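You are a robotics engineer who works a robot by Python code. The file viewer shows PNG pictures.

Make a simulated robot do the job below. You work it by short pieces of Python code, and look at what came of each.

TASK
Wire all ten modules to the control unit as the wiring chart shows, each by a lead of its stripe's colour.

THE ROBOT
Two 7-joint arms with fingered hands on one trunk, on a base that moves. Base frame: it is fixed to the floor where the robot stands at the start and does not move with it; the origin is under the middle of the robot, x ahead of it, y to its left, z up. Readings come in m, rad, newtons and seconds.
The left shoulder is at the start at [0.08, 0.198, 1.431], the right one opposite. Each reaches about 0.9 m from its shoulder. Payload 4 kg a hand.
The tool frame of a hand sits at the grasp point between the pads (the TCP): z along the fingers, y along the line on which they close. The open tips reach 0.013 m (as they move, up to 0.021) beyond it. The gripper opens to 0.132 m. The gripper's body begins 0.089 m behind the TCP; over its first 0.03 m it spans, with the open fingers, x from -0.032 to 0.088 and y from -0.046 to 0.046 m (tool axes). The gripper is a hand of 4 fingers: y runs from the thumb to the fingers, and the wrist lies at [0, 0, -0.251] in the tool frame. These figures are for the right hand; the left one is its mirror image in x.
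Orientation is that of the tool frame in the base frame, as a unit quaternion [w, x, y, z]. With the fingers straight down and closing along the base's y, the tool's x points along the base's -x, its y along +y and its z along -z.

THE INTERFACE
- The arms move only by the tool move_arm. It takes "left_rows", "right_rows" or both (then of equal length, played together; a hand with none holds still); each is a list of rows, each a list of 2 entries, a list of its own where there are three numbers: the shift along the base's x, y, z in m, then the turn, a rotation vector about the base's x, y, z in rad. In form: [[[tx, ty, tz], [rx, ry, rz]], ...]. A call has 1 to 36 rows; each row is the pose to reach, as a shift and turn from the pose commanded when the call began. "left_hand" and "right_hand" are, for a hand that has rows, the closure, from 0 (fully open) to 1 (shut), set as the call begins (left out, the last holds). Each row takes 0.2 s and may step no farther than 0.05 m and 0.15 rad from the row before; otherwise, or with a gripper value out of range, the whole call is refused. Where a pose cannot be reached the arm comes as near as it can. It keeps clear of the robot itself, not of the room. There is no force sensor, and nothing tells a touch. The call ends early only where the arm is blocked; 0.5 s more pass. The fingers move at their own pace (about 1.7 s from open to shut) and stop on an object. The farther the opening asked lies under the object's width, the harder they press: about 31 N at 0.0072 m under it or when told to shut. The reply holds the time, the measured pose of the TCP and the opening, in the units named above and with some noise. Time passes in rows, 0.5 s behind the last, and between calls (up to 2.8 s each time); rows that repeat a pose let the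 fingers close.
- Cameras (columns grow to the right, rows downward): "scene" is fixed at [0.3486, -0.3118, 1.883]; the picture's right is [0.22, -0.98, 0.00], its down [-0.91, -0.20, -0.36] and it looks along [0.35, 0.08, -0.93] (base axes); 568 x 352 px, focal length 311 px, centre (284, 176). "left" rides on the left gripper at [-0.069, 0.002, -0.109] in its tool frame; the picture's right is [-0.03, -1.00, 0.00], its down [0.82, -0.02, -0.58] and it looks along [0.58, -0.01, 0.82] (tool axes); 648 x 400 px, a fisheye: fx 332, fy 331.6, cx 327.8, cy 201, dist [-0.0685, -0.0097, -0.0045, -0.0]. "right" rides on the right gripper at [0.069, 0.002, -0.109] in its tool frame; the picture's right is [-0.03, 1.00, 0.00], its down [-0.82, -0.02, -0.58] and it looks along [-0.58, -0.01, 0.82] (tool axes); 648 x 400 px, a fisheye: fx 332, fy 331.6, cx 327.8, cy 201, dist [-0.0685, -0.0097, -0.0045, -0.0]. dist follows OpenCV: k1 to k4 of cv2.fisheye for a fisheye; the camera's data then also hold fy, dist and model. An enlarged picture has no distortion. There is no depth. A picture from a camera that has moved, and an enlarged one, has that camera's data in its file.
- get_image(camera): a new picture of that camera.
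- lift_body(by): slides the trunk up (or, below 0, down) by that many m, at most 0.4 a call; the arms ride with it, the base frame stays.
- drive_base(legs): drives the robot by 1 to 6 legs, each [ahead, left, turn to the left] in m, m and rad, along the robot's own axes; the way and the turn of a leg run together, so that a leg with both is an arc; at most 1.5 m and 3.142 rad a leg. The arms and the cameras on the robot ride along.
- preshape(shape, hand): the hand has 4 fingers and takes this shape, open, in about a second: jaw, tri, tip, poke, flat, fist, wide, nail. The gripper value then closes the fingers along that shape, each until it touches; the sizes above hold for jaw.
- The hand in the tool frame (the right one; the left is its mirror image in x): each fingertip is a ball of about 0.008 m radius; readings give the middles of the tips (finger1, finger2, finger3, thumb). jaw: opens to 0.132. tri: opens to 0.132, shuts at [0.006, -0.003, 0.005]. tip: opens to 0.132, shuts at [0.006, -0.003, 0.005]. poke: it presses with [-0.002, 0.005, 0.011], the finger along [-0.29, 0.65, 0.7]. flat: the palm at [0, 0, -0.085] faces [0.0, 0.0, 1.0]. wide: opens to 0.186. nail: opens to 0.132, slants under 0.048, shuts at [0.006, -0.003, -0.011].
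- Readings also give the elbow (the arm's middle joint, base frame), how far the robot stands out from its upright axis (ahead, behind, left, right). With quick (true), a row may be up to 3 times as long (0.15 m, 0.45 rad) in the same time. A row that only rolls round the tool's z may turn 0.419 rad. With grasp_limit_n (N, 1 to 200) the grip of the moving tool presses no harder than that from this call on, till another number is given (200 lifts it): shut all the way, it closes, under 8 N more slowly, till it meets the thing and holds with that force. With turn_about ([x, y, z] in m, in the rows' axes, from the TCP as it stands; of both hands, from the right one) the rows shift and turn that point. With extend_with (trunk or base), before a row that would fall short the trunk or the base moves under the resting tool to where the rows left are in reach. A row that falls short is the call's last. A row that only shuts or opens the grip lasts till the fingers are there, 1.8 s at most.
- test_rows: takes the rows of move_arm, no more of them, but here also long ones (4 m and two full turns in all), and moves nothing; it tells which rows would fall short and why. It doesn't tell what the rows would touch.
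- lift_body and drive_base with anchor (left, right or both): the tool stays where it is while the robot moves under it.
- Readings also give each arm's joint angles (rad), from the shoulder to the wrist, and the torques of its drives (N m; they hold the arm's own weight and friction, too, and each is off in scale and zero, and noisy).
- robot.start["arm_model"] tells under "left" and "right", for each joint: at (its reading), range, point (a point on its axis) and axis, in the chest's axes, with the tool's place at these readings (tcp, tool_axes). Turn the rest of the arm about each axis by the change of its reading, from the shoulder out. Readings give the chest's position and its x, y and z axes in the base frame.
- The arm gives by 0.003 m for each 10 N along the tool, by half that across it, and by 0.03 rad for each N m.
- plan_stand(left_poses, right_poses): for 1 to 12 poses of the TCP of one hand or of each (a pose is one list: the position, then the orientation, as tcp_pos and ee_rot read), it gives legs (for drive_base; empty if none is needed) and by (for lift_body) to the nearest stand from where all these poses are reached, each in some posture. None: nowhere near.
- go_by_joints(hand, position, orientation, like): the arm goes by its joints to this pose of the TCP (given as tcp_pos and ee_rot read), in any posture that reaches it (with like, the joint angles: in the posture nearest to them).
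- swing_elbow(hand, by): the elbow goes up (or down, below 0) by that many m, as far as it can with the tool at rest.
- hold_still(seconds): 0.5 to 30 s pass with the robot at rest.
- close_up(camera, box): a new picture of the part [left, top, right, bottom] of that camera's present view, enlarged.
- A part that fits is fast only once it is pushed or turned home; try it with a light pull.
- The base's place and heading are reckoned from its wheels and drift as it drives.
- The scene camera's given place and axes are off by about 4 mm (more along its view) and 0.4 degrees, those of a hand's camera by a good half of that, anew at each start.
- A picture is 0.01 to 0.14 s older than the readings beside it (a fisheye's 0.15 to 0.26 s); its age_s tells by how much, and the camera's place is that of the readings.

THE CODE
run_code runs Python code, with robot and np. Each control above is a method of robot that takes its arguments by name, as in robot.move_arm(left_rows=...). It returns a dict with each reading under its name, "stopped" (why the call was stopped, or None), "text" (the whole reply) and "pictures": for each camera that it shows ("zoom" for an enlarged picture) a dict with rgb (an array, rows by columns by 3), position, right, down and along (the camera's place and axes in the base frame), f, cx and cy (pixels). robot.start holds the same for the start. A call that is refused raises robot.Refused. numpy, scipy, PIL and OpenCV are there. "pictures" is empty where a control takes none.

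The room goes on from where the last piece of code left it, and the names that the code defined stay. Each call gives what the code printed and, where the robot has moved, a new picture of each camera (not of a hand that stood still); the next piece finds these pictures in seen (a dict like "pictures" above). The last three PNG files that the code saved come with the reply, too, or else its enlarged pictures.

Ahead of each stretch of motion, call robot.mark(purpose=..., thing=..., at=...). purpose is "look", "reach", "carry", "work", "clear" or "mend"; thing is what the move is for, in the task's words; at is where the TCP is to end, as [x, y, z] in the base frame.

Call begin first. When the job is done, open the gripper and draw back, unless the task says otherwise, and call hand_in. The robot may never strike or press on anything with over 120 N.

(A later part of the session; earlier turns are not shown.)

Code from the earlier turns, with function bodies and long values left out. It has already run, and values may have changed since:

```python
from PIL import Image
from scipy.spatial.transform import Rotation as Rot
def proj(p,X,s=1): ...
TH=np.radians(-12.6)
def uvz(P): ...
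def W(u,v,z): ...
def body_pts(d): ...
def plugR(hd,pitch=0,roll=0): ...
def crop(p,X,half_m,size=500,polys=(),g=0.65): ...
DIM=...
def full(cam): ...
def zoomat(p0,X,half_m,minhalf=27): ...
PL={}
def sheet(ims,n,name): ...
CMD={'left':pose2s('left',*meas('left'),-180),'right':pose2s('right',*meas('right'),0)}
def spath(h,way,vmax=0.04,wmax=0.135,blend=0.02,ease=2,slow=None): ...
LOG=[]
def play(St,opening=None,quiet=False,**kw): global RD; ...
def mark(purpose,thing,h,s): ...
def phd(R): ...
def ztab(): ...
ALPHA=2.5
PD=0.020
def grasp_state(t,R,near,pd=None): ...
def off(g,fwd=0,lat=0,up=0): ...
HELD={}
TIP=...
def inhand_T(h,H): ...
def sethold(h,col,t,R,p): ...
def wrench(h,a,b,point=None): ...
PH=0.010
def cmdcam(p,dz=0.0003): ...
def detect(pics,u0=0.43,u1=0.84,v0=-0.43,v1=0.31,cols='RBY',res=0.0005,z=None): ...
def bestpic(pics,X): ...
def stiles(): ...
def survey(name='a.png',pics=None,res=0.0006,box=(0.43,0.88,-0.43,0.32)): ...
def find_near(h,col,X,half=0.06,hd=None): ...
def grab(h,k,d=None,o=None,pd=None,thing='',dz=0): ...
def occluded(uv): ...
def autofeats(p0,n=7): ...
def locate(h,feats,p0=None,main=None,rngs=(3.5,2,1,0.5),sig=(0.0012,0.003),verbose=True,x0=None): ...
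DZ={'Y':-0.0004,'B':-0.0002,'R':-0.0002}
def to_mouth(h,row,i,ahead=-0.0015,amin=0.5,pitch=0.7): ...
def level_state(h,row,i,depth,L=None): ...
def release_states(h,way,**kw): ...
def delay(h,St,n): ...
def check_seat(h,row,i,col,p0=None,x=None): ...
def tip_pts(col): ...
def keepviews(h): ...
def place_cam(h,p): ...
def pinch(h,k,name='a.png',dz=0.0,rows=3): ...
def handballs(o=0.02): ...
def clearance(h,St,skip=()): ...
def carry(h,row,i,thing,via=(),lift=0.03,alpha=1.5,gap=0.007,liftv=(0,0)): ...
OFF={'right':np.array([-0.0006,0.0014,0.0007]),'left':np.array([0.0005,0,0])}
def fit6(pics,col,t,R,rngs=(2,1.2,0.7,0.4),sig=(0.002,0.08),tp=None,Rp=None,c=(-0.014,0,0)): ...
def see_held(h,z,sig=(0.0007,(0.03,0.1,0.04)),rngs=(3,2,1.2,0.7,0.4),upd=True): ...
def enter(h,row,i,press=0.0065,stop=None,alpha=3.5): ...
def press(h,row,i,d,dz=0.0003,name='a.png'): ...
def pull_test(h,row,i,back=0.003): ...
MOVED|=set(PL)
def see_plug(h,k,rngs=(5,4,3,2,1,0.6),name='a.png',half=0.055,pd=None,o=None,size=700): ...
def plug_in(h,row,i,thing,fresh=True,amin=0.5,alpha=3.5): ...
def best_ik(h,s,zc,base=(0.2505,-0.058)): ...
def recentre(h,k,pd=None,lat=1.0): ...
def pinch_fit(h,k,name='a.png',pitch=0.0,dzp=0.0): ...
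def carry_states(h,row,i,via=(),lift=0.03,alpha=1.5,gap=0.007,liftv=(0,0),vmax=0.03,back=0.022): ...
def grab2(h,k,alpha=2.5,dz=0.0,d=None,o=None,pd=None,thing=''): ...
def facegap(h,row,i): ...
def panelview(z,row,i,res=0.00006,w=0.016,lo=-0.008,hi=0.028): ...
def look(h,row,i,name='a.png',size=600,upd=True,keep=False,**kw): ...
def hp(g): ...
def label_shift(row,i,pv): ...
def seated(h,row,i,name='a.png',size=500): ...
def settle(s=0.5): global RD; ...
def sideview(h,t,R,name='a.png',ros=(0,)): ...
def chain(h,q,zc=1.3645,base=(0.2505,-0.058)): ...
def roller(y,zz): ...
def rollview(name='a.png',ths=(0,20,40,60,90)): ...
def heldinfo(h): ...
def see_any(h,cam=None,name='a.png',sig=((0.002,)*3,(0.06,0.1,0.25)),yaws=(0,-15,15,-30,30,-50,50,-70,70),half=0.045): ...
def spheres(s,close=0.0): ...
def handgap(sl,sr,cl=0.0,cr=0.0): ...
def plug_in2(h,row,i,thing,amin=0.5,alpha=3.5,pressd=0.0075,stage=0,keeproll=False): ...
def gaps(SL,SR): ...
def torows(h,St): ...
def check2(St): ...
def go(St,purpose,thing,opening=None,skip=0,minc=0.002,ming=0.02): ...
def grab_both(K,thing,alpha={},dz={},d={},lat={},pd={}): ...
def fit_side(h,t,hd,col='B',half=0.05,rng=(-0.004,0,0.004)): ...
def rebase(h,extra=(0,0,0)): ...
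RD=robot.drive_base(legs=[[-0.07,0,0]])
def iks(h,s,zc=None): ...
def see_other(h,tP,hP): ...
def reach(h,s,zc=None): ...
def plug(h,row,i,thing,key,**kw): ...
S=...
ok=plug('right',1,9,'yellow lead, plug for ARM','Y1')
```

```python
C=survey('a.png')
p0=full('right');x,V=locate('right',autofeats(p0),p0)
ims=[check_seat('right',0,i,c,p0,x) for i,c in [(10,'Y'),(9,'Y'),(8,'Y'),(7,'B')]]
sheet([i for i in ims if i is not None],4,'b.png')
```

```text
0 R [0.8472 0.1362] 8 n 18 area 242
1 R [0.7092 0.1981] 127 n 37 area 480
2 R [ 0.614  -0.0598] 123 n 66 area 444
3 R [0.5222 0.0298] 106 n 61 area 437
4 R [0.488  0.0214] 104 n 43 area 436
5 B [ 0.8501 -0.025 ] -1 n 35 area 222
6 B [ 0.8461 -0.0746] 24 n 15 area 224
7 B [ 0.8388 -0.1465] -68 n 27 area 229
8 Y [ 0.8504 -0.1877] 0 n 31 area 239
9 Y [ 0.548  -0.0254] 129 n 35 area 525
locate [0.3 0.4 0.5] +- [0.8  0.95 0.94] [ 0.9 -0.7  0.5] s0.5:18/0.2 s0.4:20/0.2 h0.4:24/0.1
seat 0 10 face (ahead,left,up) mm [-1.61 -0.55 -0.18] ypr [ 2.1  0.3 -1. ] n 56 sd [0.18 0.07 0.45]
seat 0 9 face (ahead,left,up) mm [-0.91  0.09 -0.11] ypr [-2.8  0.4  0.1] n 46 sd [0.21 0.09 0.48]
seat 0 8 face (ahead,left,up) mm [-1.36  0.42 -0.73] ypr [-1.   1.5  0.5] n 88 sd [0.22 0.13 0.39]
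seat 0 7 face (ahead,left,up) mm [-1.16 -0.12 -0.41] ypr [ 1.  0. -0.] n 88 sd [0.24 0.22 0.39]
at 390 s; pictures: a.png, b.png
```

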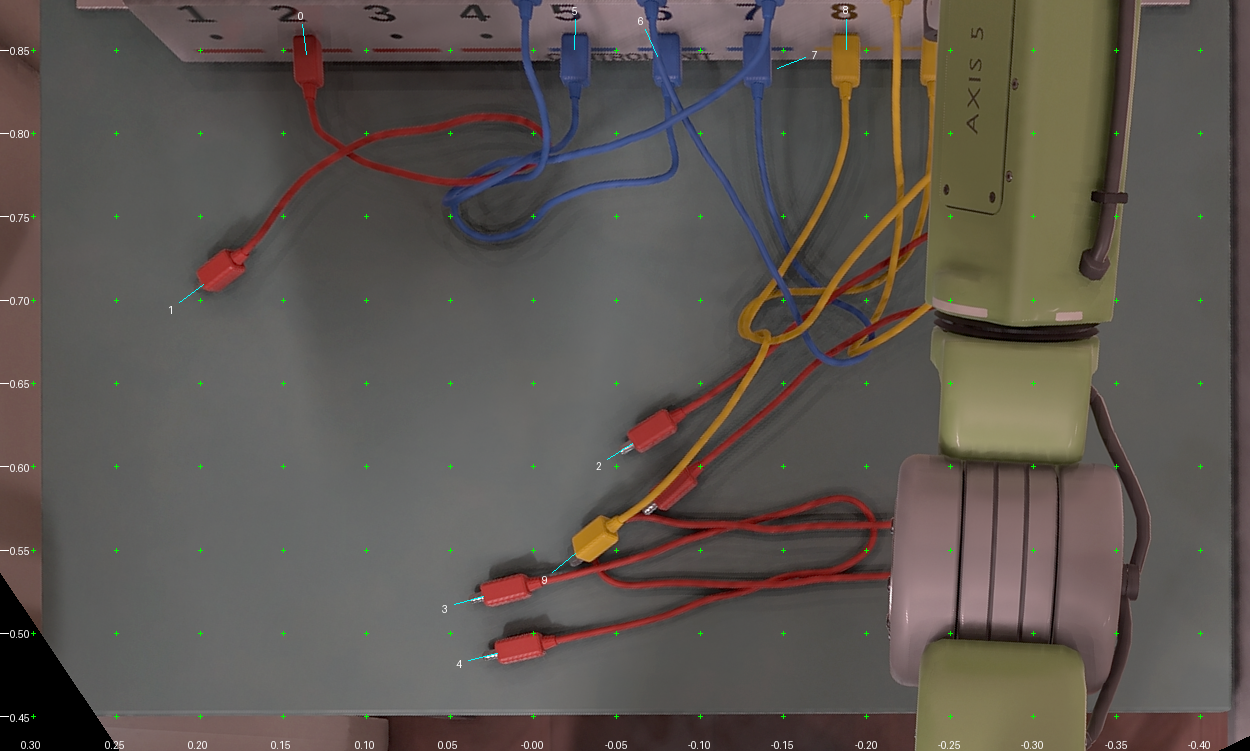

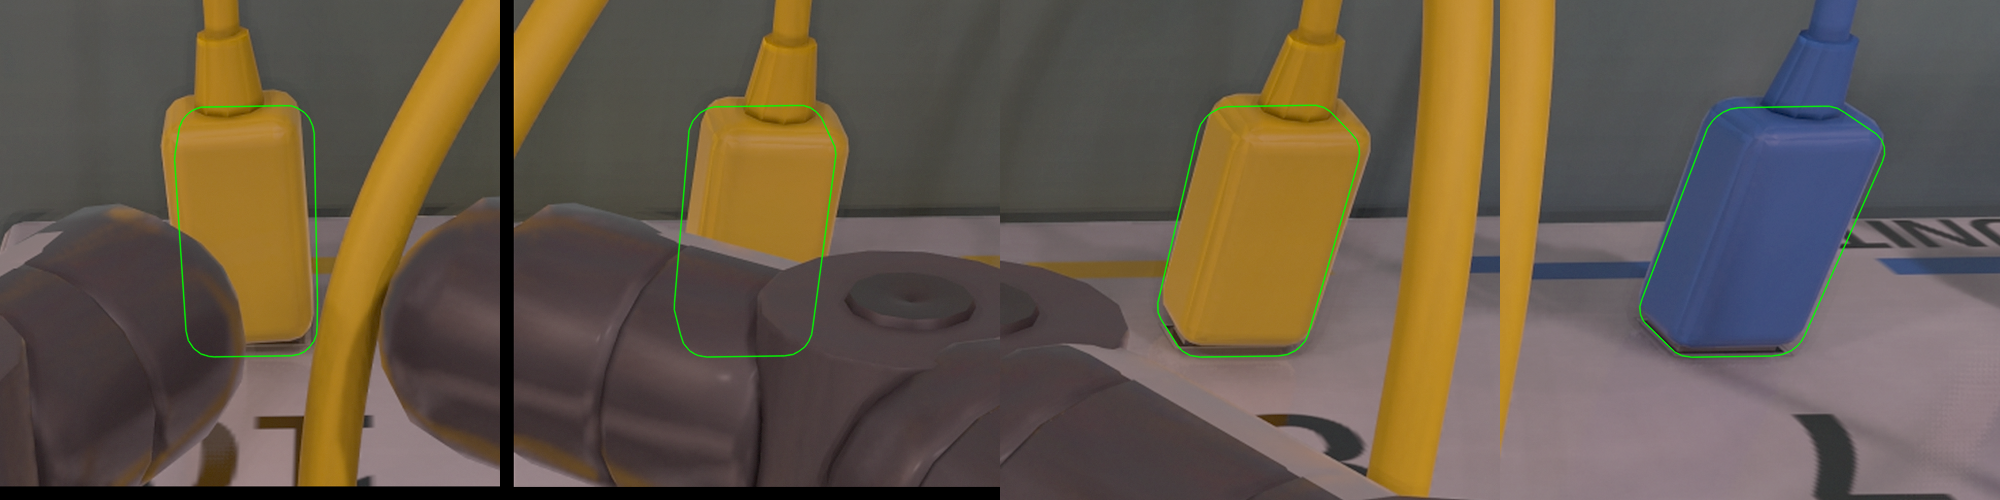

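```python
PL['Y2a']=(C[9]['t'],C[9]['R']);PL['R1a']=(C[1]['t'],C[1]['R']);PL['R4a']=(C[2]['t'],C[2]['R']);PL['R2a']=(C[3]['t'],C[3]['R']);PL['R2b']=(C[4]['t'],C[4]['R'])
ps=full('scene');t,R=PL['Y2a']
z=zoomat(ps,t-0.03*R[:,0],0.07)
a=np.linspace(0,2*np.pi,24);y=0.0235/2+0.0084;polys=[(t+body_pts(DIM['Y'])@R.T,(0,255,0),True)]
for xx in(0,-0.036):
    for s in(1,-1): polys.append((t+np.c_[xx-PD+0.0075*np.cos(a),s*y+0.0075*np.sin(a),a*0-0.0035]@R.T,(255,255,255),False))
Image.fromarray(crop(z,t-0.03*R[:,0],0.07,900,polys)).save('a.png')
z2=zoomat(ps,W(0.69,-0.17,0.86),0.08);Image.fromarray(crop(z2,W(0.69,-0.17,0.86),0.08,900,[])).save('b.png')
print(PH,PD,ALPHA,DIM,TIP,DZ,OFF)
```

```text
0.01 0.02 2.5 {'R': {'L': 0.027571236237034273, 'W': 0.01376969576148532, 'H': 0.013082420917794378, 'r': 0.003039328042439967}, 'B': {'L': 0.027967387203080975, 'W': 0.015864479225266778, 'H': 0.012980559834193047, 'r': 0.003124325208295958}, 'Y': {'L': 0.0281149719292029, 'W': 0.01594598367257225, 'H': 0.013230501697592708, 'r': 0.003283311384946064}} {'Y': {'L': 0.009, 'w': 0.0124, 'h': 0.0048, 'cz': 0.0012, 'cy': 0.0005, 'cl': 0.0025}, 'B': {'L': 0.013, 'w': 0.012, 'h': 0.008, 'cz': 0.0023, 'cy': 0.0001, 'cl': 0.0018}, 'R': {'L': 0.0095, 'w': 0.0056, 'h': 0.0056, 'cz': 0.0012, 'cy': 0.0012, 'cl': 0.002}} {'Y': -0.0004, 'B': -0.0002, 'R': -0.0002} {'right': array([-0.001 ,  0.0015,  0.    ]), 'left': array([-0.0008,  0.    , -0.0004])}
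at 390 s; pictures: a.png, b.png
```

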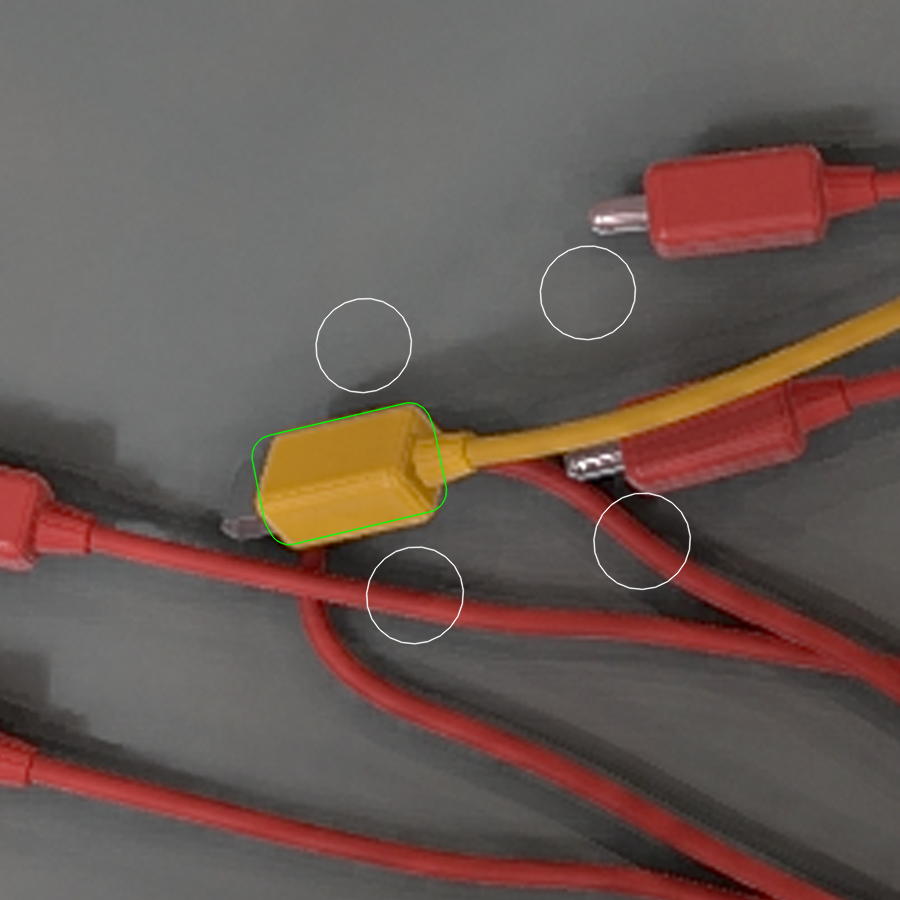

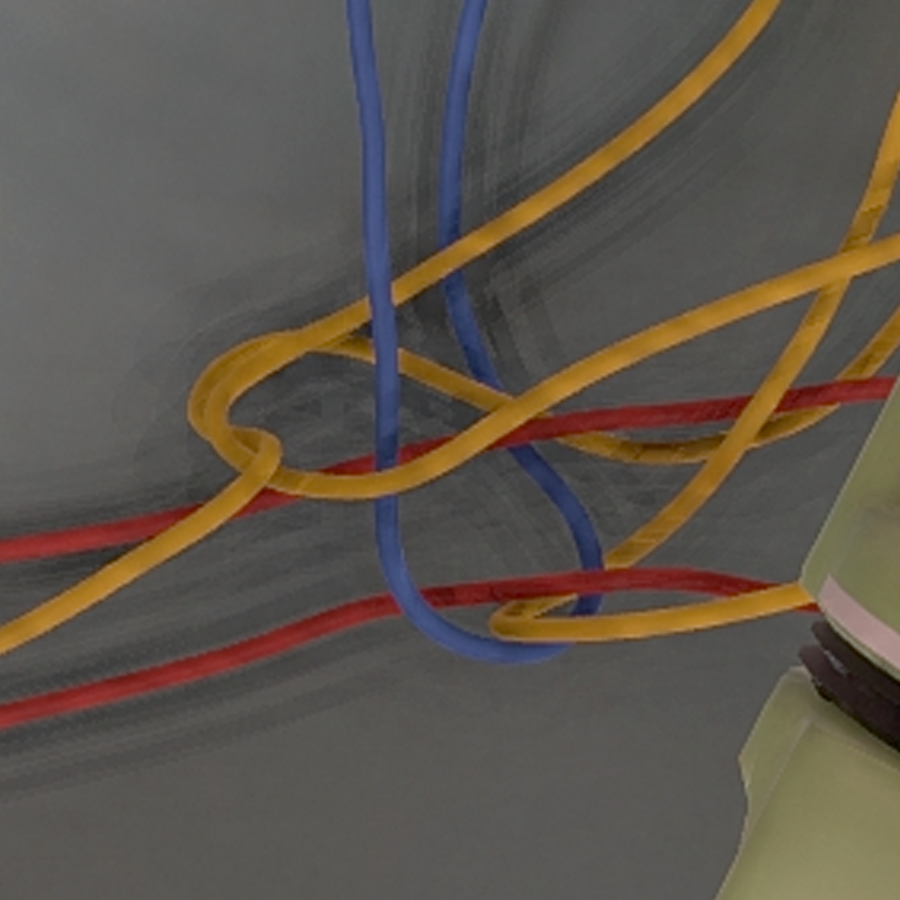

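```python
pl=full('left');print(proj(pl,t));Image.fromarray(pl['rgb']).resize((1296,800)).save('b.png')
z=zoomat(ps,t-0.012*R[:,0],0.03);print(z['rgb'].shape)
Image.fromarray(crop(z,t-0.012*R[:,0],0.03,800,[])).save('a.png')
```

```text
[[59.3078 -6.2011]]
(352, 568, 3)
at 390 s; pictures: b.png, a.png
```

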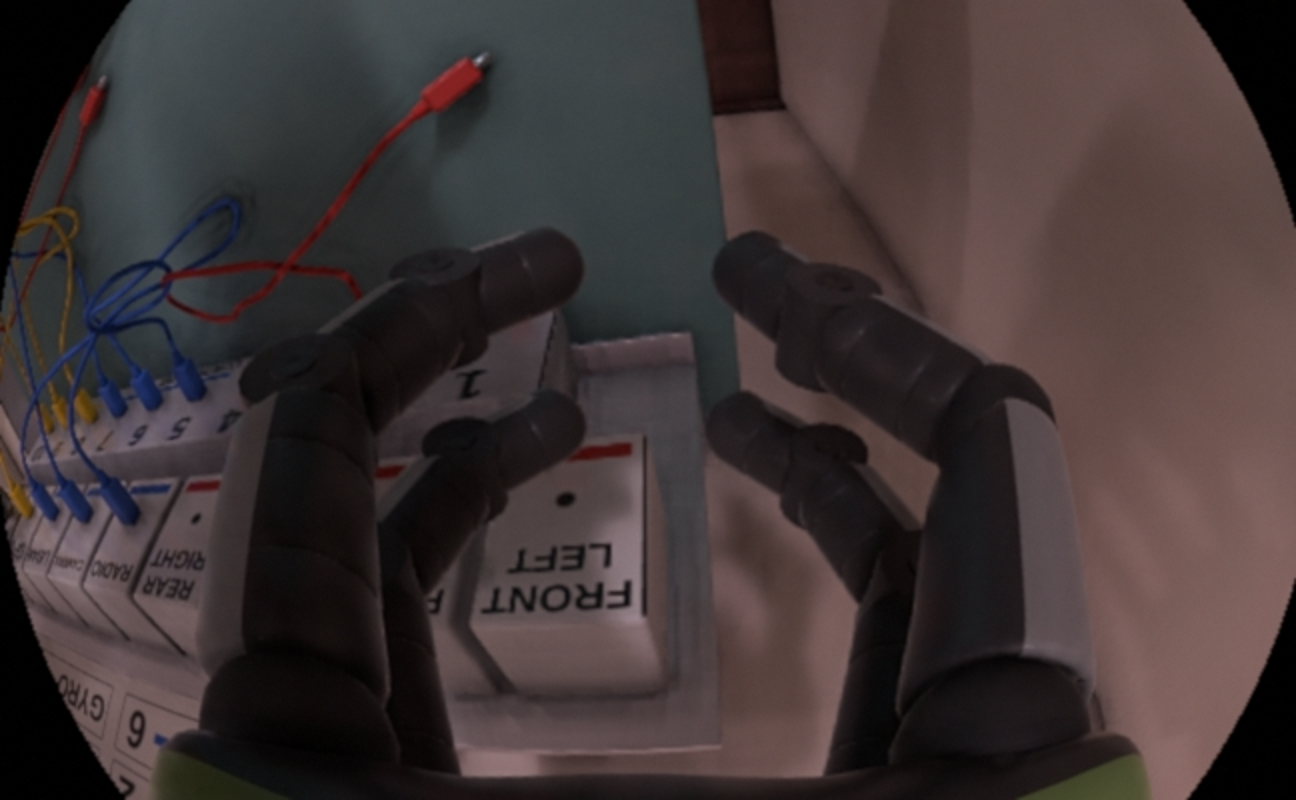

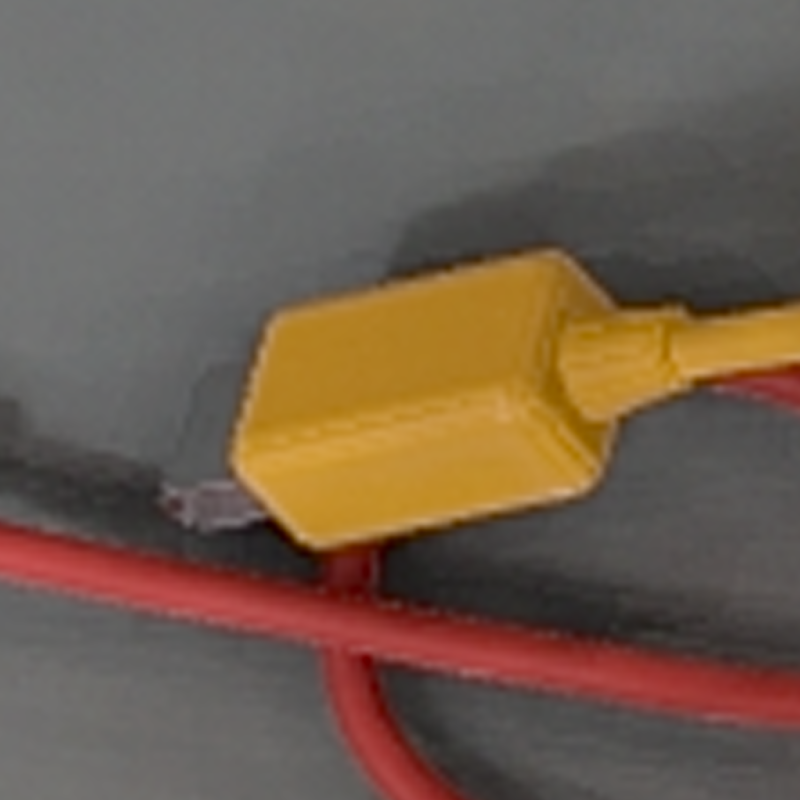

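```python
t,R=PL['Y2a'];res=[]
for ro in (-60,-45,-30,-15,0,15,30,45,60):
    for pi in (-20,-8):
        R1=plugR(TH+np.radians(phd(R)),np.radians(pi),np.radians(ro));c0=t-0.014*R[:,0]+[0,0,0.006]
        c0=c0+0.006*(ps['position']-c0)/(ps['position']-c0)[2]*np.array([1,1,0])
        o=fit6([z],'Y',c0+0.014*R1[:,0],R1,(3,2,1.2,0.7,0.4),((0.003,0.003,0.002),(0.3,0.2,0.1)))
        e=Rot.from_matrix(plugR(TH).T@o[1]).as_euler('ZYX',degrees=True);res.append(o);print(ro,pi,o[2],round(o[3],2),uvz(o[0]).round(4),e.round(1))
o=max(res,key=lambda o:o[2]-10*o[3])
def boxlines(t,R,col):
    d=DIM[col];P=[];L,w,h=d['L'],d['W']/2-0.001,d['H']/2-0.001
    for y,zz in((w,h),(-w,h),(w,-h),(-w,-h)): P.append((t+np.array([[0,y,zz],[-L,y,zz]])@R.T,(255,0,255),False))
    return P
Image.fromarray(crop(z,t-0.012*R[:,0],0.03,800,[(o[0]+body_pts(DIM['Y'])@o[1].T,(0,255,0),True),(o[0]+tip_pts('Y')@o[1].T,(0,255,255),True)]+boxlines(o[0],o[1],'Y'))).save('a.png')
```

```text
-60 -20 72 0.68 [ 0.5479 -0.0277  0.8476] [126.1  20.9 -55.4]
-60 -8 71 0.68 [ 0.5473 -0.0275  0.8494] [127.7  12.8 -58.1]
-45 -20 73 0.57 [ 0.5484 -0.0276  0.8463] [124.2  26.5 -44.1]
-45 -8 70 0.59 [ 0.5475 -0.0275  0.849 ] [127.   14.4 -53.9]
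-30 -20 76 0.51 [ 0.5486 -0.0277  0.846 ] [123.5  28.  -41.2]
-30 -8 71 0.53 [ 0.5481 -0.0274  0.8472] [124.9  21.7 -43.3]
-15 -20 76 0.59 [ 0.5487 -0.0277  0.846 ] [123.3  28.3 -39.6]
-15 -8 74 0.61 [ 0.5485 -0.0274  0.8466] [123.6  25.1 -38.3]
0 -20 88 0.41 [ 0.549  -0.028   0.8456] [123.   29.4  25.9]
0 -8 84 0.48 [ 0.5486 -0.0279  0.8462] [124.2  26.3  22.1]
15 -20 89 0.44 [ 0.549  -0.0279  0.8458] [123.1  28.8  28.2]
15 -8 85 0.49 [ 0.5486 -0.0278  0.8465] [124.4  25.   26.5]
30 -20 87 0.46 [ 0.549  -0.0279  0.8459] [123.1  28.1  30.1]
30 -8 80 0.49 [ 0.5484 -0.0278  0.8472] [125.1  22.   30.8]
45 -20 88 0.47 [ 0.5489 -0.0279  0.8461] [123.2  27.3  31.8]
45 -8 77 0.61 [ 0.5481 -0.0277  0.8482] [126.1  17.8  33.3]
60 -20 88 0.5 [ 0.5489 -0.0278  0.8463] [123.4  26.4  33.4]
60 -8 76 0.77 [ 0.548  -0.0277  0.8487] [126.4  16.1  35.3]
at 390 s; pictures: a.png
```

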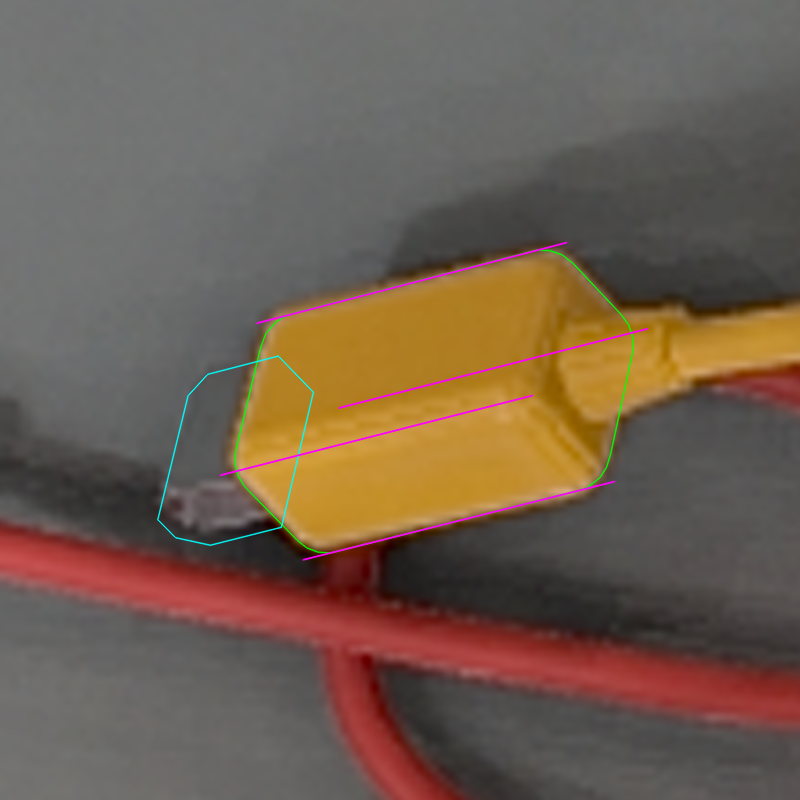

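```python
tY,RY=o[0].copy(),o[1].copy()
# slide along the scene ray until the lowest corner rests on the table
def lowz(t,R,col): return min((t+body_pts(DIM[col])@R.T)[:,2].min(),(t+tip_pts(col)@R.T)[:,2].min())
dz_=ztab()-lowz(tY,RY,'Y');tY=tY+dz_*(ps['position']-tY)/(ps['position']-tY)[2];print(dz_,uvz(tY));zsY=z
def tilt_state(t,R,near,dal=2.5,up=0.0035,pd=None):
    P=uvz(t-(pd or PD)*R[:,0]+up*R[:,2]);e=Rot.from_matrix(plugR(TH).T@R).as_euler('ZYX',degrees=True)
    return np.array([*P,near+(e[0]-near+180)%360-180,-e[1]+dal,e[2]])
def offt(g,fwd=0,lat=0,up=0):
    R=plugR(TH+np.radians(g[3]),np.radians(g[4]),np.radians(g[5]));s=np.array(g,float);s[:3]+=uvz(R@[fwd,lat,up]);return s
g=tilt_state(tY,RY,90,dal=4);pre=offt(g,0,0,0.04);print(g,pre)
print(reach('right',g),reach('right',pre))
S=release_states('right',[(0.72,-0.24,1.03,15,0,0),(0.62,-0.11,1.0,70,-12,12),offt(g,0,0,0.07),pre],vmax=0.035)
print(len(S),check2({'right':S}),clearance('right',S[4:]),gaps([CMD['left']],S))
print(check2({'right':np.r_[S[::2],[pre,g]]}))
```

```text
0.0019251790144192427 [ 0.5487 -0.0283  0.8477]
[  0.5589  -0.0408   0.86   123.0541 -24.7739  28.226 ] [  0.5667  -0.0181   0.892  123.0541 -24.7739  28.226 ]
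(np.float64(0.24), 3) (np.float64(0.13), 2)
23 every row is in reach
right fingertips at the last pose, as now bent (base frame): [[0.549, -0.173, 0.912], [0.537, -0.143, 0.897], [0.56, -0.139, 0.886], [0.571, -0.17, 0.902]] (0.0412, (1, 9), 0, 8) 0.0794
every row is in reach
right fingertips at the last pose, as now bent (base frame): [[0.537, -0.194, 0.88], [0.524, -0.163, 0.865], [0.547, -0.16, 0.854], [0.558, -0.191, 0.87]]
at 390 s; pictures: scene
```

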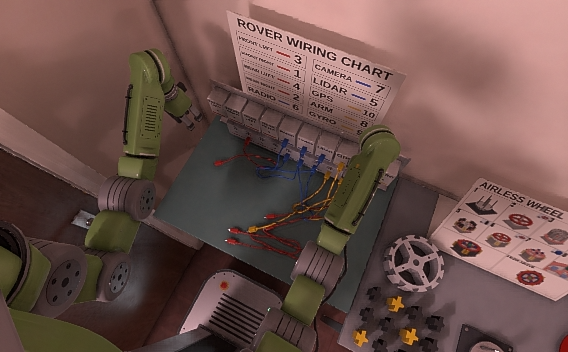

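```python
def see_tilt(h,k,t,R,name='a.png',half=0.055,o=None,extra=(),sig=((0.003,0.003,0.0012),(0.12,0.1,0.08)),size=700,rngs=(4,3,2,1.2,0.7,0.4)):
    col=k[0];p0=cmdcam(full(h));z=cmdcam(zoomat(p0,t-0.028*R[:,0],half+0.005))
    t6,R6,n,e,sd=fit6([z]+list(extra),col,t,R,rngs,sig)
    print(k,uvz(t6).round(4),'ypr',Rot.from_matrix(plugR(TH).T@R6).as_euler('ZYX',degrees=True).round(1),'n',n,round(e,2),'moved',(uvz(t6-t)*1000).round(1),'low %.1f'%((lowz(t6,R6,col)-ztab())*1000),'sd',(sd[:3]*1000).round(1),np.degrees(sd[3:]).round(1))
    polys=[(t6+body_pts(DIM[col])@R6.T,(0,255,0),True),(t6+tip_pts(col)@R6.T,(0,255,255),True)]
    a=np.linspace(0,2*np.pi,24);y=(o or DIM[col]['W']+0.0075)/2+0.0084
    for xx in(0,-0.036):
        for s in(1,-1): polys.append((t6+np.c_[xx-PD+0.0075*np.cos(a),s*y+0.0075*np.sin(a),a*0+0.0035]@R6.T,(255,255,255),False))
    if name: Image.fromarray(crop(z,t6-0.028*R6[:,0],half,size,polys)).save(name)
    return t6,R6,z
ok=go({'right':S},'reach','yellow lead, plug for GYRO',{'right':0.0235},skip=4)
if ok:
    settle();print(np.round(RD['right_joint_torques'] if 'right_joint_torques' in RD else 0,1));t6,R6,zz=see_tilt('right','Y2a',tY,RY)
```

```text
right t=396.4 [ 0.5637 -0.0188  0.8919] [123.3 -25.2  28. ] err mm [-2.9 -0.7 -0.1] deg [ 0.2 -0.5 -0.2] w=23.8 q [-0.8   0.28  0.98  0.14  1.79  2.6  -0.76]
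0
Y2a [ 0.5475 -0.0283  0.8469] ypr [122.1  29.9  27.1] n 64 0.66 moved [-1.2  0.  -0.8] low -0.8 sd [0.5 0.1 1. ] [1.6 2.2 0.5]
at 397 s; pictures: scene, right, a.png
```

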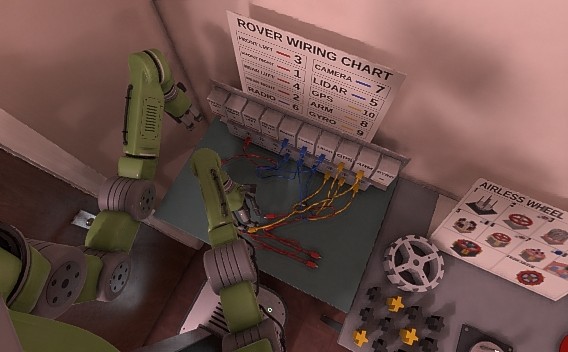

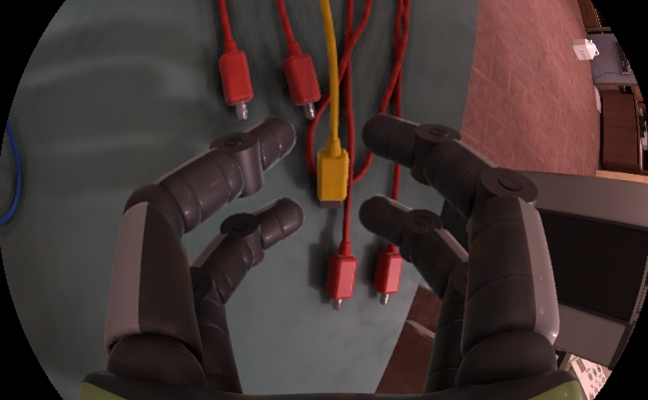

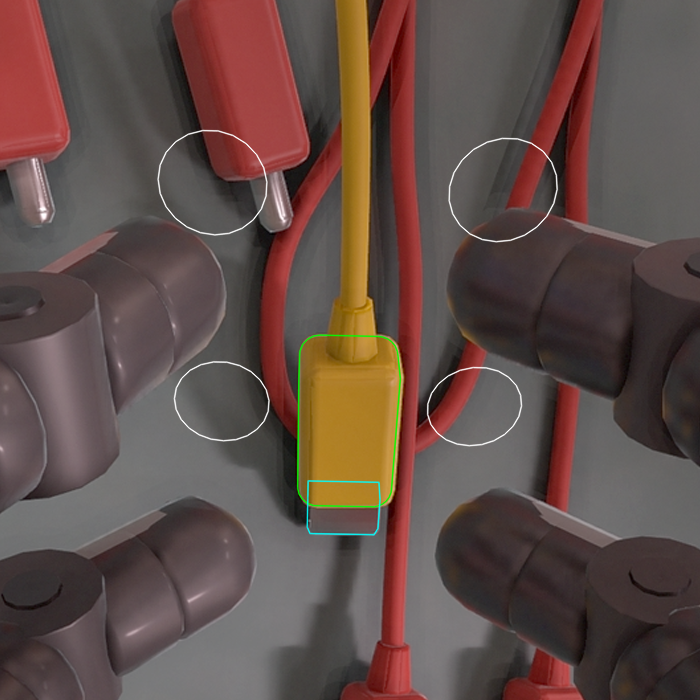

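```python
def grab_tilt(h,k,t,R,z0,thing,dal=4,dup=0.0,name='a.png',roll=None):
    col=k[0];g=tilt_state(t,R,CMD[h][3],dal=dal,up=0.0035+dup)
    if roll is not None: g[5]=roll
    S=spath(h,[offt(g,0,0,0.016),g],vmax=0.016,blend=0.005,ease=0,slow=(0.012,0.005))
    mark('reach',thing,h,g);b=LOG[-1]
    if not play({h:S},quiet=True): return False
    F=wrench(h,b,LOG[-1])[0].round(1);print('landing force',F)
    if F[2]<-6: print('LANDED');return False
    play({h:[g]*3},{h:DIM[col]['W']-0.0075},quiet=True);print(wrench(h,b,LOG[-1])[0].round(1),RD.get(h+'_gripper_width'))
    z=cmdcam(zoomat(cmdcam(full(h)),t-0.012*R[:,0],0.034))
    t2,R2,n,e,sd=fit6([z],col,t,R,(3,2,1.2,0.7,0.4),(0.002,0.1))
    sethold(h,col,t2,R2,z);print('first',inhand_T(h,HELD[h]),n)
    t6,R6=see_held(h,z,sig=(0.0007,(0.02,0.03,0.03)),rngs=(1.5,0.7,0.4))
    Image.fromarray(crop(z,t2-0.012*R2[:,0],0.034,600,[(t6+body_pts(DIM[col])@R6.T,(0,255,0),True),(t6+tip_pts(col)@R6.T,(0,255,255),True)])).save(name);MOVED.add(k);return True
PL['Y2a']=(t6+[0,0,0.0004],R6)
print(grab_tilt('right','Y2a',*PL['Y2a'],zz,'yellow lead, plug for GYRO'))
```

```text
landing force [ 0.4  0.4 -1.4]
[-0.4 -0.7 -0.4] None
first [19.85 -0.88 -4.2  -1.13 -4.14 -0.46] 64
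held [19.83 -0.88 -4.19 -1.14 -4.33 -0.44] n 64 res 0.53
True
at 400 s; pictures: scene, right, a.png
```

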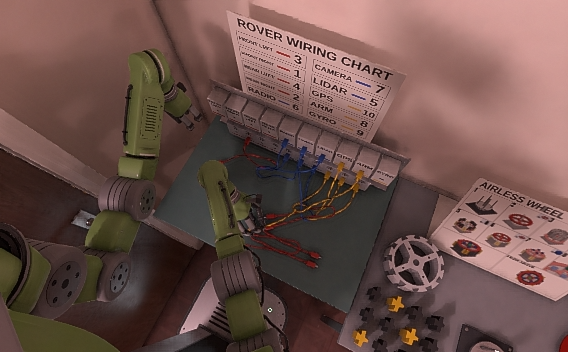

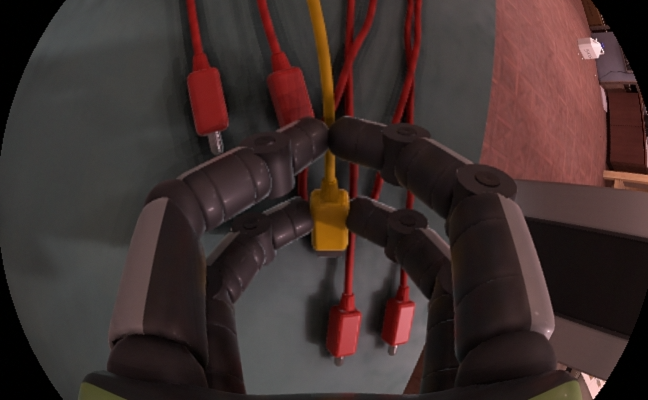

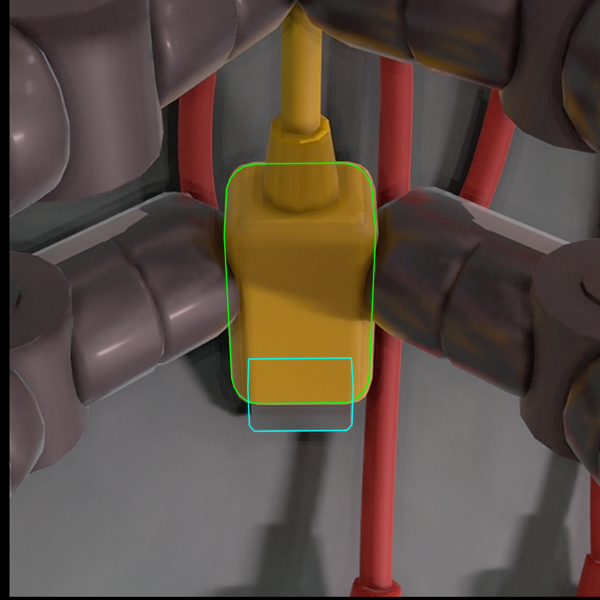

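```python
ps=full('scene')
X=W(0.70,-0.21,0.86);z2=zoomat(ps,X,0.055);Image.fromarray(crop(z2,X,0.06,1000,[])).save('a.png')
C=survey('b.png',res=0.0004,box=(0.52,0.88,-0.40,0.06))
```

```text
0 R [0.8472 0.1363] 8 n 20 area 239
1 R [ 0.6142 -0.0598] 122 n 61 area 456
2 R [ 0.5743 -0.0763] 135 n 34 area 283
3 R [ 0.5699 -0.2719] -86 n 47 area 451
4 R [ 0.539  -0.2723] -87 n 53 area 430
5 B [ 0.85   -0.0254] -1 n 38 area 226
6 B [ 0.8463 -0.075 ] 24 n 17 area 214
7 B [ 0.85  -0.134] 1 n 33 area 231
8 Y [ 0.8472 -0.1876] 0 n 28 area 240
9 Y [ 0.8475 -0.2408] 0 n 20 area 231
10 Y [ 0.8471 -0.2976] 0 n 24 area 237
at 400 s; pictures: a.png, b.png
```

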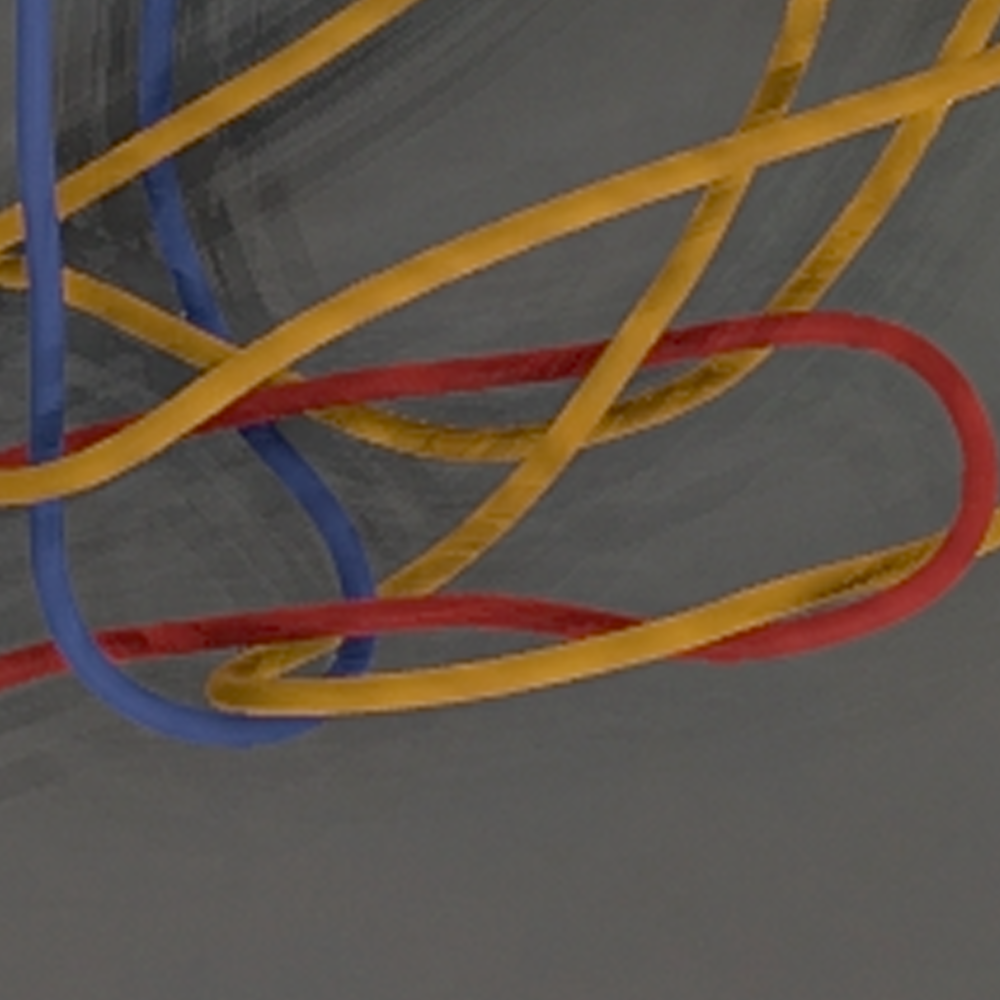

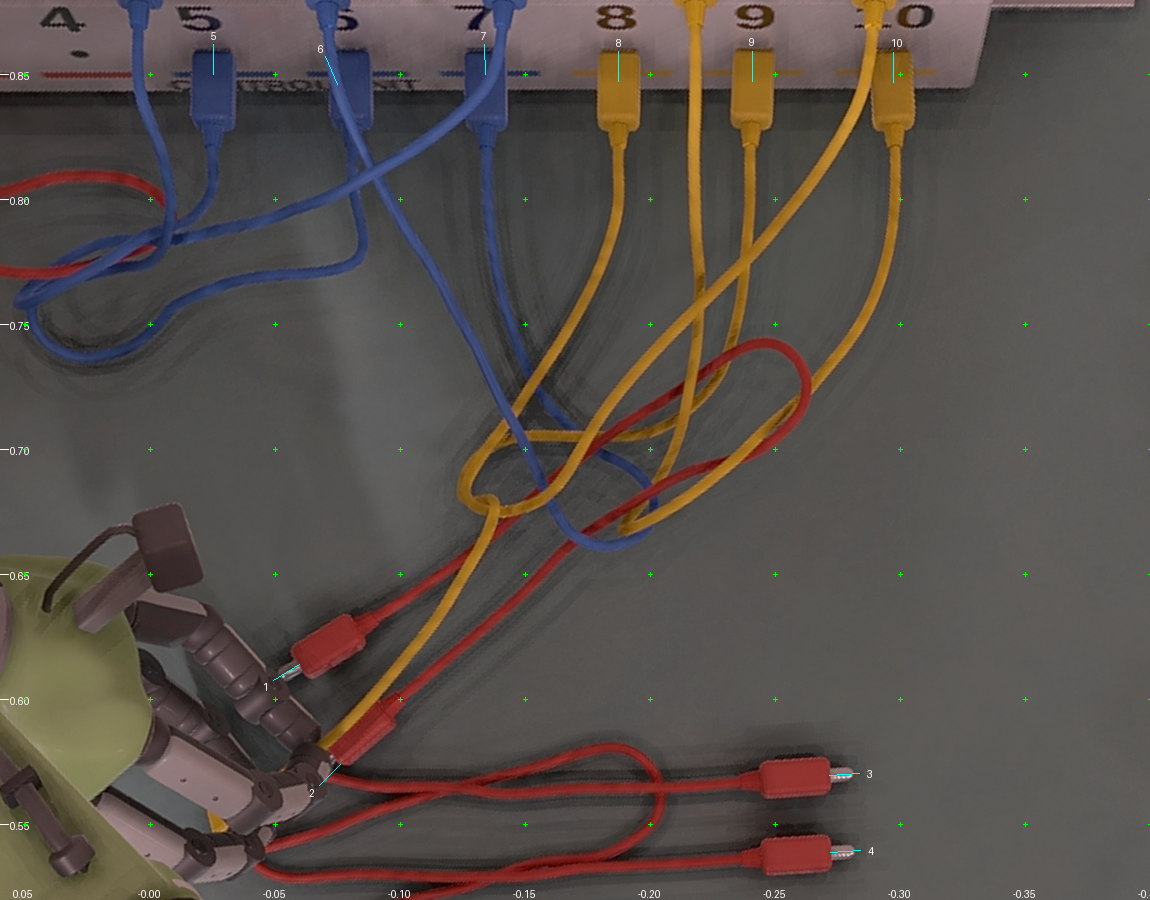

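```python
PL['R4a']=(C[1]['t'],C[1]['R']);PL['R3a']=(C[3]['t'],C[3]['R']);PL['R3b']=(C[4]['t'],C[4]['R'])
gL=grasp_state(*PL['R4a'],90);preL=off(gL,0,0,0.04);print(gL,reach('left',gL),reach('left',preL))
pause=np.array([0.575,-0.205,0.915,95,15,8.])
SR=spath('right',[offt(CMD['right'],0,0,0.025)+[0,-0.008,0.008,0,0,0],(0.572,-0.11,0.918,110,-5,16),pause],vmax=0.03)
SL=spath('left',[(0.70,0.19,1.02,35,3,0),(0.635,0.02,0.96,100,2.5,0),off(gL,0,0,0.065),preL],vmax=0.04)
for n in (0,2,4,6): print(n,len(SL),len(SR),gaps(delay('left',SL,n),SR) if n else gaps(SL,SR))
print(handgap(gL,pause),check2({'left':delay('left',SL,2),'right':SR}),clearance('left',SL))
for hh,s in (('left',gL),('right',pause)):
    for x in iks(hh,s): print(hh,round(x[0],2),np.round(x[1],2))
print([k for k in RD if 'left' in k],np.round(RD['left_joints'],2) if 'left_joints' in RD else '')
```

```text
[  0.6248  -0.0767   0.8501 122.0461   2.5      0.    ] (np.float64(0.37), 17) (np.float64(0.32), 10)
0 20 10 0.0463
2 20 10 0.0463
4 20 10 0.0463
6 20 10 0.0463
(0.0371, (np.int64(34), np.int64(12))) left hand would fall short: row 21, 22 (row 21: joint 7 at its end (1 is at the shoulder); short by 0.006 m and 0.017 rad; the last pose is in reach with the trunk moved by -0.1 m; with extend_with the robot looks for a place from which the rows are in reach)
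left fingertips at the last pose, as now bent (base frame): [[0.624, -0.239, 0.889], [0.612, -0.205, 0.89], [0.573, -0.219, 0.889], [0.586, -0.252, 0.889]]
right fingertips at the last pose, as now bent (base frame): [[0.505, -0.36, 0.909], [0.503, -0.324, 0.916], [0.53, -0.327, 0.913], [0.518, -0.361, 0.906]] (0.0295, 'door', 0, 20)
left 0.11 [-0.57  0.51 -0.35  1.66  0.87 -2.36  2.01]
left 0.1 [-0.57  0.51 -0.35  1.66  2.24  2.36 -2.9 ]
left 0.21 [-0.57  0.45 -0.24  1.61  0.87 -2.37  2.02]
left 0.1 [-0.57  0.45 -0.24  1.61  2.23  2.37 -2.9 ]
left 0.32 [-0.57  0.4  -0.14  1.56  0.87 -2.37  2.02]
left 0.1 [-0.57  0.4  -0.14  1.56  2.24  2.37 -2.9 ]
left 0.42 [-0.57  0.35 -0.03  1.5   0.86 -2.36  2.01]
left 0.11 [-0.57  0.35 -0.03  1.5   2.24  2.36 -2.89]
left 0.52 [-0.57  0.3   0.07  1.44  0.85 -2.35  2.  ]
left 0.12 [-0.57  0.3   0.07  1.44  2.25  2.35 -2.89]
left 0.53 [-0.57  0.25  0.18  1.37  0.84 -2.33  1.99]
left 0.13 [-0.57  0.25  0.18  1.37  2.26  2.33 -2.87]
left 0.56 [-0.57  0.2   0.29  1.3   0.83 -2.3   1.97]
left 0.15 [-0.57  0.2   0.29  1.3   2.28  2.3  -2.86]
left 0.59 [-0.57  0.15  0.39  1.23  0.81 -2.28  1.95]
left 0.17 [-0.57  0.15  0.39  1.23  2.3   2.28 -2.84]
left 0.62 [-0.57  0.1   0.5   1.15  0.78 -2.24  1.93]
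left 0.19 [-0.57  0.1   0.5   1.15  2.32  2.24 -2.81]
left 0.66 [-0.57  0.06  0.6   1.06  0.76 -2.2   1.91]
left 0.21 [-0.57  0.06  0.6   1.06  2.34  2.2  -2.79]
left 0.7 [-0.57  0.02  0.71  0.97  0.73 -2.16  1.88]
left 0.24 [-0.57  0.02  0.71  0.97  2.37  2.16 -2.76]
left 0.75 [-0.57 -0.02  0.81  0.87  0.7  -2.11  1.86]
left 0.27 [-0.57 -0.02  0.81  0.87  2.4   2.11 -2.73]
left 0.73 [-0.57 -0.06  0.92  0.77  0.67 -2.06  1.83]
left 0.3 [-0.57 -0.06  0.92  0.77  2.43  2.06 -2.7 ]
left 0.62 [-0.57 -0.09  1.02  0.65  0.64 -2.    1.79]
left 0.33 [-0.57 -0.09  1.02  0.65  2.46  2.   -2.67]
left 0.49 [-0.57 -0.11  1.13  0.52  0.61 -1.93  1.76]
left 0.37 [-0.57 -0.11  1.13  0.52  2.5   1.93 -2.63]
left 0.34 [-0.57 -0.12  1.24  0.38  0.57 -1.86  1.73]
left 0.33 [-0.57 -0.12  1.24  0.38  2.53  1.86 -2.6 ]
left 0.17 [-0.57 -0.11  1.34  0.2   0.53 -1.78  1.69]
left 0.17 [-0.57 -0.11  1.34  0.2   2.57  1.78 -2.56]
right 0.07 [ 0.09 -0.43  1.02  1.28  1.49 -2.79 -2.01]
right 0.07 [ 0.09 -0.43  1.02  1.28  2.17  2.79 -1.33]
right 0.17 [ 0.09 -0.49  1.13  1.19  1.39 -2.69 -2.11]
right 0.17 [ 0.09 -0.49  1.13  1.19  2.26  2.69 -1.25]
right 0.27 [ 0.09 -0.54  1.24  1.09  1.31 -2.6  -2.2 ]
right 0.27 [ 0.09 -0.54  1.24  1.09  2.33  2.6  -1.18]
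right 0.32 [ 0.09 -0.58  1.34  1.    1.24 -2.51 -2.28]
right 0.32 [ 0.09 -0.58  1.34  1.    2.4   2.51 -1.12]
right 0.21 [ 0.09 -0.63  1.45  0.89  1.17 -2.43 -2.35]
right 0.21 [ 0.09 -0.63  1.45  0.89  2.46  2.43 -1.07]
right 0.11 [ 0.09 -0.67  1.55  0.78  1.11 -2.34 -2.42]
right 0.11 [ 0.09 -0.67  1.55  0.78  2.51  2.34 -1.02]
['left_tcp_pos', 'left_ee_rot', 'left_width', 'left_shape', 'left_fingertips', 'left_joint angles', 'left_joint torques', 'left_elbow', 'trunk travel left (down, up)']
at 400 s; pictures: scene
```

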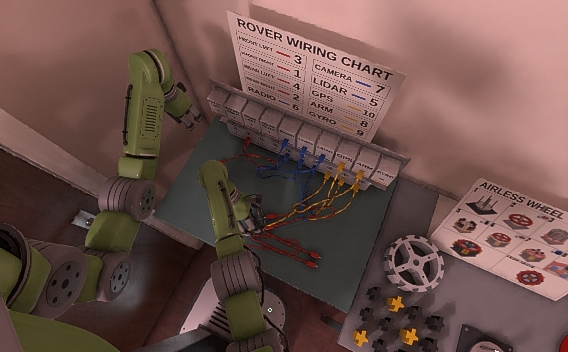

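```python
print(np.round(RD['left_joint angles'],2),[np.round(j['range'],2) for j in robot.start['arm_model']['left']['joints']] if 'joints' in robot.start['arm_model']['left'] else robot.start['arm_model']['left'].keys())
for hd,al,ro in [(118,2.5,0),(114,2.5,0),(110,2.5,0),(106,2.5,0),(122,2.5,8),(122,2.5,-8),(122,-5,0),(122,8,0)]:
    g2=gL.copy();g2[3:]=hd,al,ro;p2=off(g2,0,0,0.04)
    S_=spath('left',[(0.70,0.19,1.02,35,3,0),(0.635,0.02,0.96,95,2.5,0),off(g2,0,0,0.065),p2,g2],vmax=0.04)
    print(hd,al,ro,len(S_),check2({'left':S_}).split('\n')[0][:200])
```

```text
[0.28 0.12 1.14 0.78 2.13 2.58 0.09] dict_keys(['at', 'range', 'point', 'axis', 'slides', 'tcp', 'tool_axes'])
118 2.5 0 20 left hand would fall short: row 9, 10, 11, 12, 13, 14, 15, 16, 17, 18, 19, 20 (row 9: the arm would meet the other arm; short by 0.016 m and 0.087 rad; the last pose is in reach with the trunk moved b
114 2.5 0 20 left hand would fall short: row 9, 10, 11, 12, 13, 14, 15, 16, 17, 18, 19, 20 (row 9: the arm would meet the other arm; short by 0.013 m and 0.07 rad; the last pose is in reach with the trunk moved by
110 2.5 0 20 left hand would fall short: row 9, 10, 11, 12, 13, 14, 15, 16, 17, 18, 19, 20 (row 9: the arm would meet the other arm; short by 0.011 m and 0.052 rad; the last pose is in reach with the trunk moved b
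106 2.5 0 20 left hand would fall short: row 9, 10, 11, 12, 13, 14, 15, 16, 17, 18, 19, 20 (row 9: the arm would meet the other arm; short by 0.011 m and 0.052 rad; the last pose is in reach with the trunk moved b
122 2.5 8 21 left hand would fall short: row 9, 10, 11, 12, 13, 14, 15, 16, 17, 18, 19, 20, 21 (row 9: the arm would meet the other arm; short by 0.012 m and 0.07 rad; the last pose is in reach with the trunk move
122 2.5 -8 21 left hand would fall short: row 9, 10, 11, 12, 13, 14, 15, 16, 17, 18, 19, 20, 21 (row 9: the arm would meet the other arm; short by 0.012 m and 0.07 rad; the last pose is in reach with the trunk move
122 -5 0 21 left hand would fall short: row 9, 10, 11, 12, 13, 14, 15, 16, 17, 18, 19, 20, 21 (row 9: the arm would meet the other arm; short by 0.011 m and 0.052 rad; the last pose is in reach with the trunk mov
122 8 0 21 left hand would fall short: row 9, 10, 11, 12, 13, 14, 15, 16, 17, 18, 19, 20, 21 (row 9: the arm would meet the other arm; short by 0.011 m and 0.052 rad; the last pose is in reach with the trunk mov
at 400 s; pictures: scene
```

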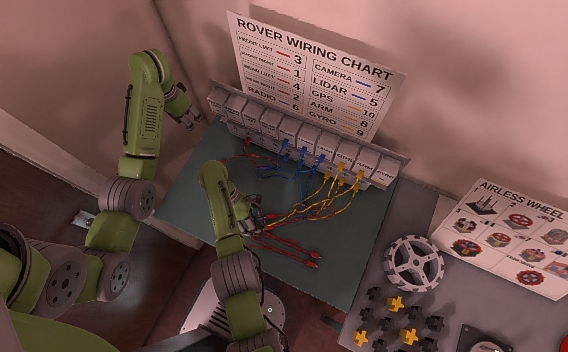

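```python
print(np.round(robot.start['arm_model']['left']['range'],2))
for hd,al,ro in [(122,2.5,0),(118,2.5,0),(114,2.5,0),(110,2.5,0),(106,2.5,0),(122,2.5,8),(122,2.5,-8),(122,-5,0),(122,8,0)]:
    g2=gL.copy();g2[3:]=hd,al,ro;p2=off(g2,0,0,0.04)
    S_=spath('left',[(0.70,0.19,1.02,35,3,0),(0.635,0.02,0.96,95,2.5,0),off(g2,0,0,0.065),p2,g2],vmax=0.04)
    print(hd,al,ro,len(S_),check2({'left':delay('left',S_,2),'right':SR}).split('\n')[0][:200])
```

```text
[[-1.87  1.87]
 [-1.15  2.16]
 [-0.45  1.66]
 [ 0.03  2.57]
 [-2.86  2.86]
 [-2.86  2.86]
 [-3.    3.  ]]
122 2.5 0 21 left hand would fall short: row 21, 22, 23 (row 21: joint 7 at its end (1 is at the shoulder); short by 0.015 m and 0.035 rad; the last pose is in reach with the trunk moved by -0.15 m; with extend_wi
118 2.5 0 20 left hand would fall short: row 20, 21, 22 (row 20: joint 7 at its end (1 is at the shoulder); short by 0.009 m and 0.017 rad; the last pose is in reach with the trunk moved by -0.1 m; with extend_wit
114 2.5 0 20 left hand would fall short: row 21, 22 (row 21: joint 7 at its end (1 is at the shoulder); short by 0.031 m and 0.0 rad; the last pose is in reach with the trunk moved by -0.15 m; with extend_with the
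110 2.5 0 20 left hand would fall short: row 21, 22 (row 21: joint 7 at its end (1 is at the shoulder); short by 0.021 m and 0.0 rad; the last pose is in reach with the trunk moved by -0.1 m; with extend_with the 
106 2.5 0 20 left hand would fall short: row 21, 22 (row 21: joint 7 at its end (1 is at the shoulder); short by 0.009 m and 0.0 rad; the last pose is in reach with the trunk moved by -0.1 m; with extend_with the 
122 2.5 8 21 left hand would fall short: row 21, 22, 23 (row 21: joint 7 at its end (1 is at the shoulder); short by 0.006 m and 0.017 rad; the last pose is in reach with the trunk moved by -0.1 m; with extend_wit
122 2.5 -8 21 left hand would fall short: row 21, 22, 23 (row 21: joint 7 at its end (1 is at the shoulder); short by 0.026 m and 0.07 rad; the last pose is in reach with the trunk moved by -0.15 m; with extend_wit
122 -5 0 21 left hand would fall short: row 21, 22, 23 (row 21: joint 7 at its end (1 is at the shoulder); short by 0.028 m and 0.07 rad; the last pose is in reach with the trunk moved by -0.1 m; with extend_with
122 8 0 21 left hand would fall short: row 21, 22, 23 (row 21: joint 7 at its end (1 is at the shoulder); short by 0.006 m and 0.017 rad; the last pose is in reach with the trunk moved by -0.15 m; with extend_wi
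at 400 s; pictures: scene
```

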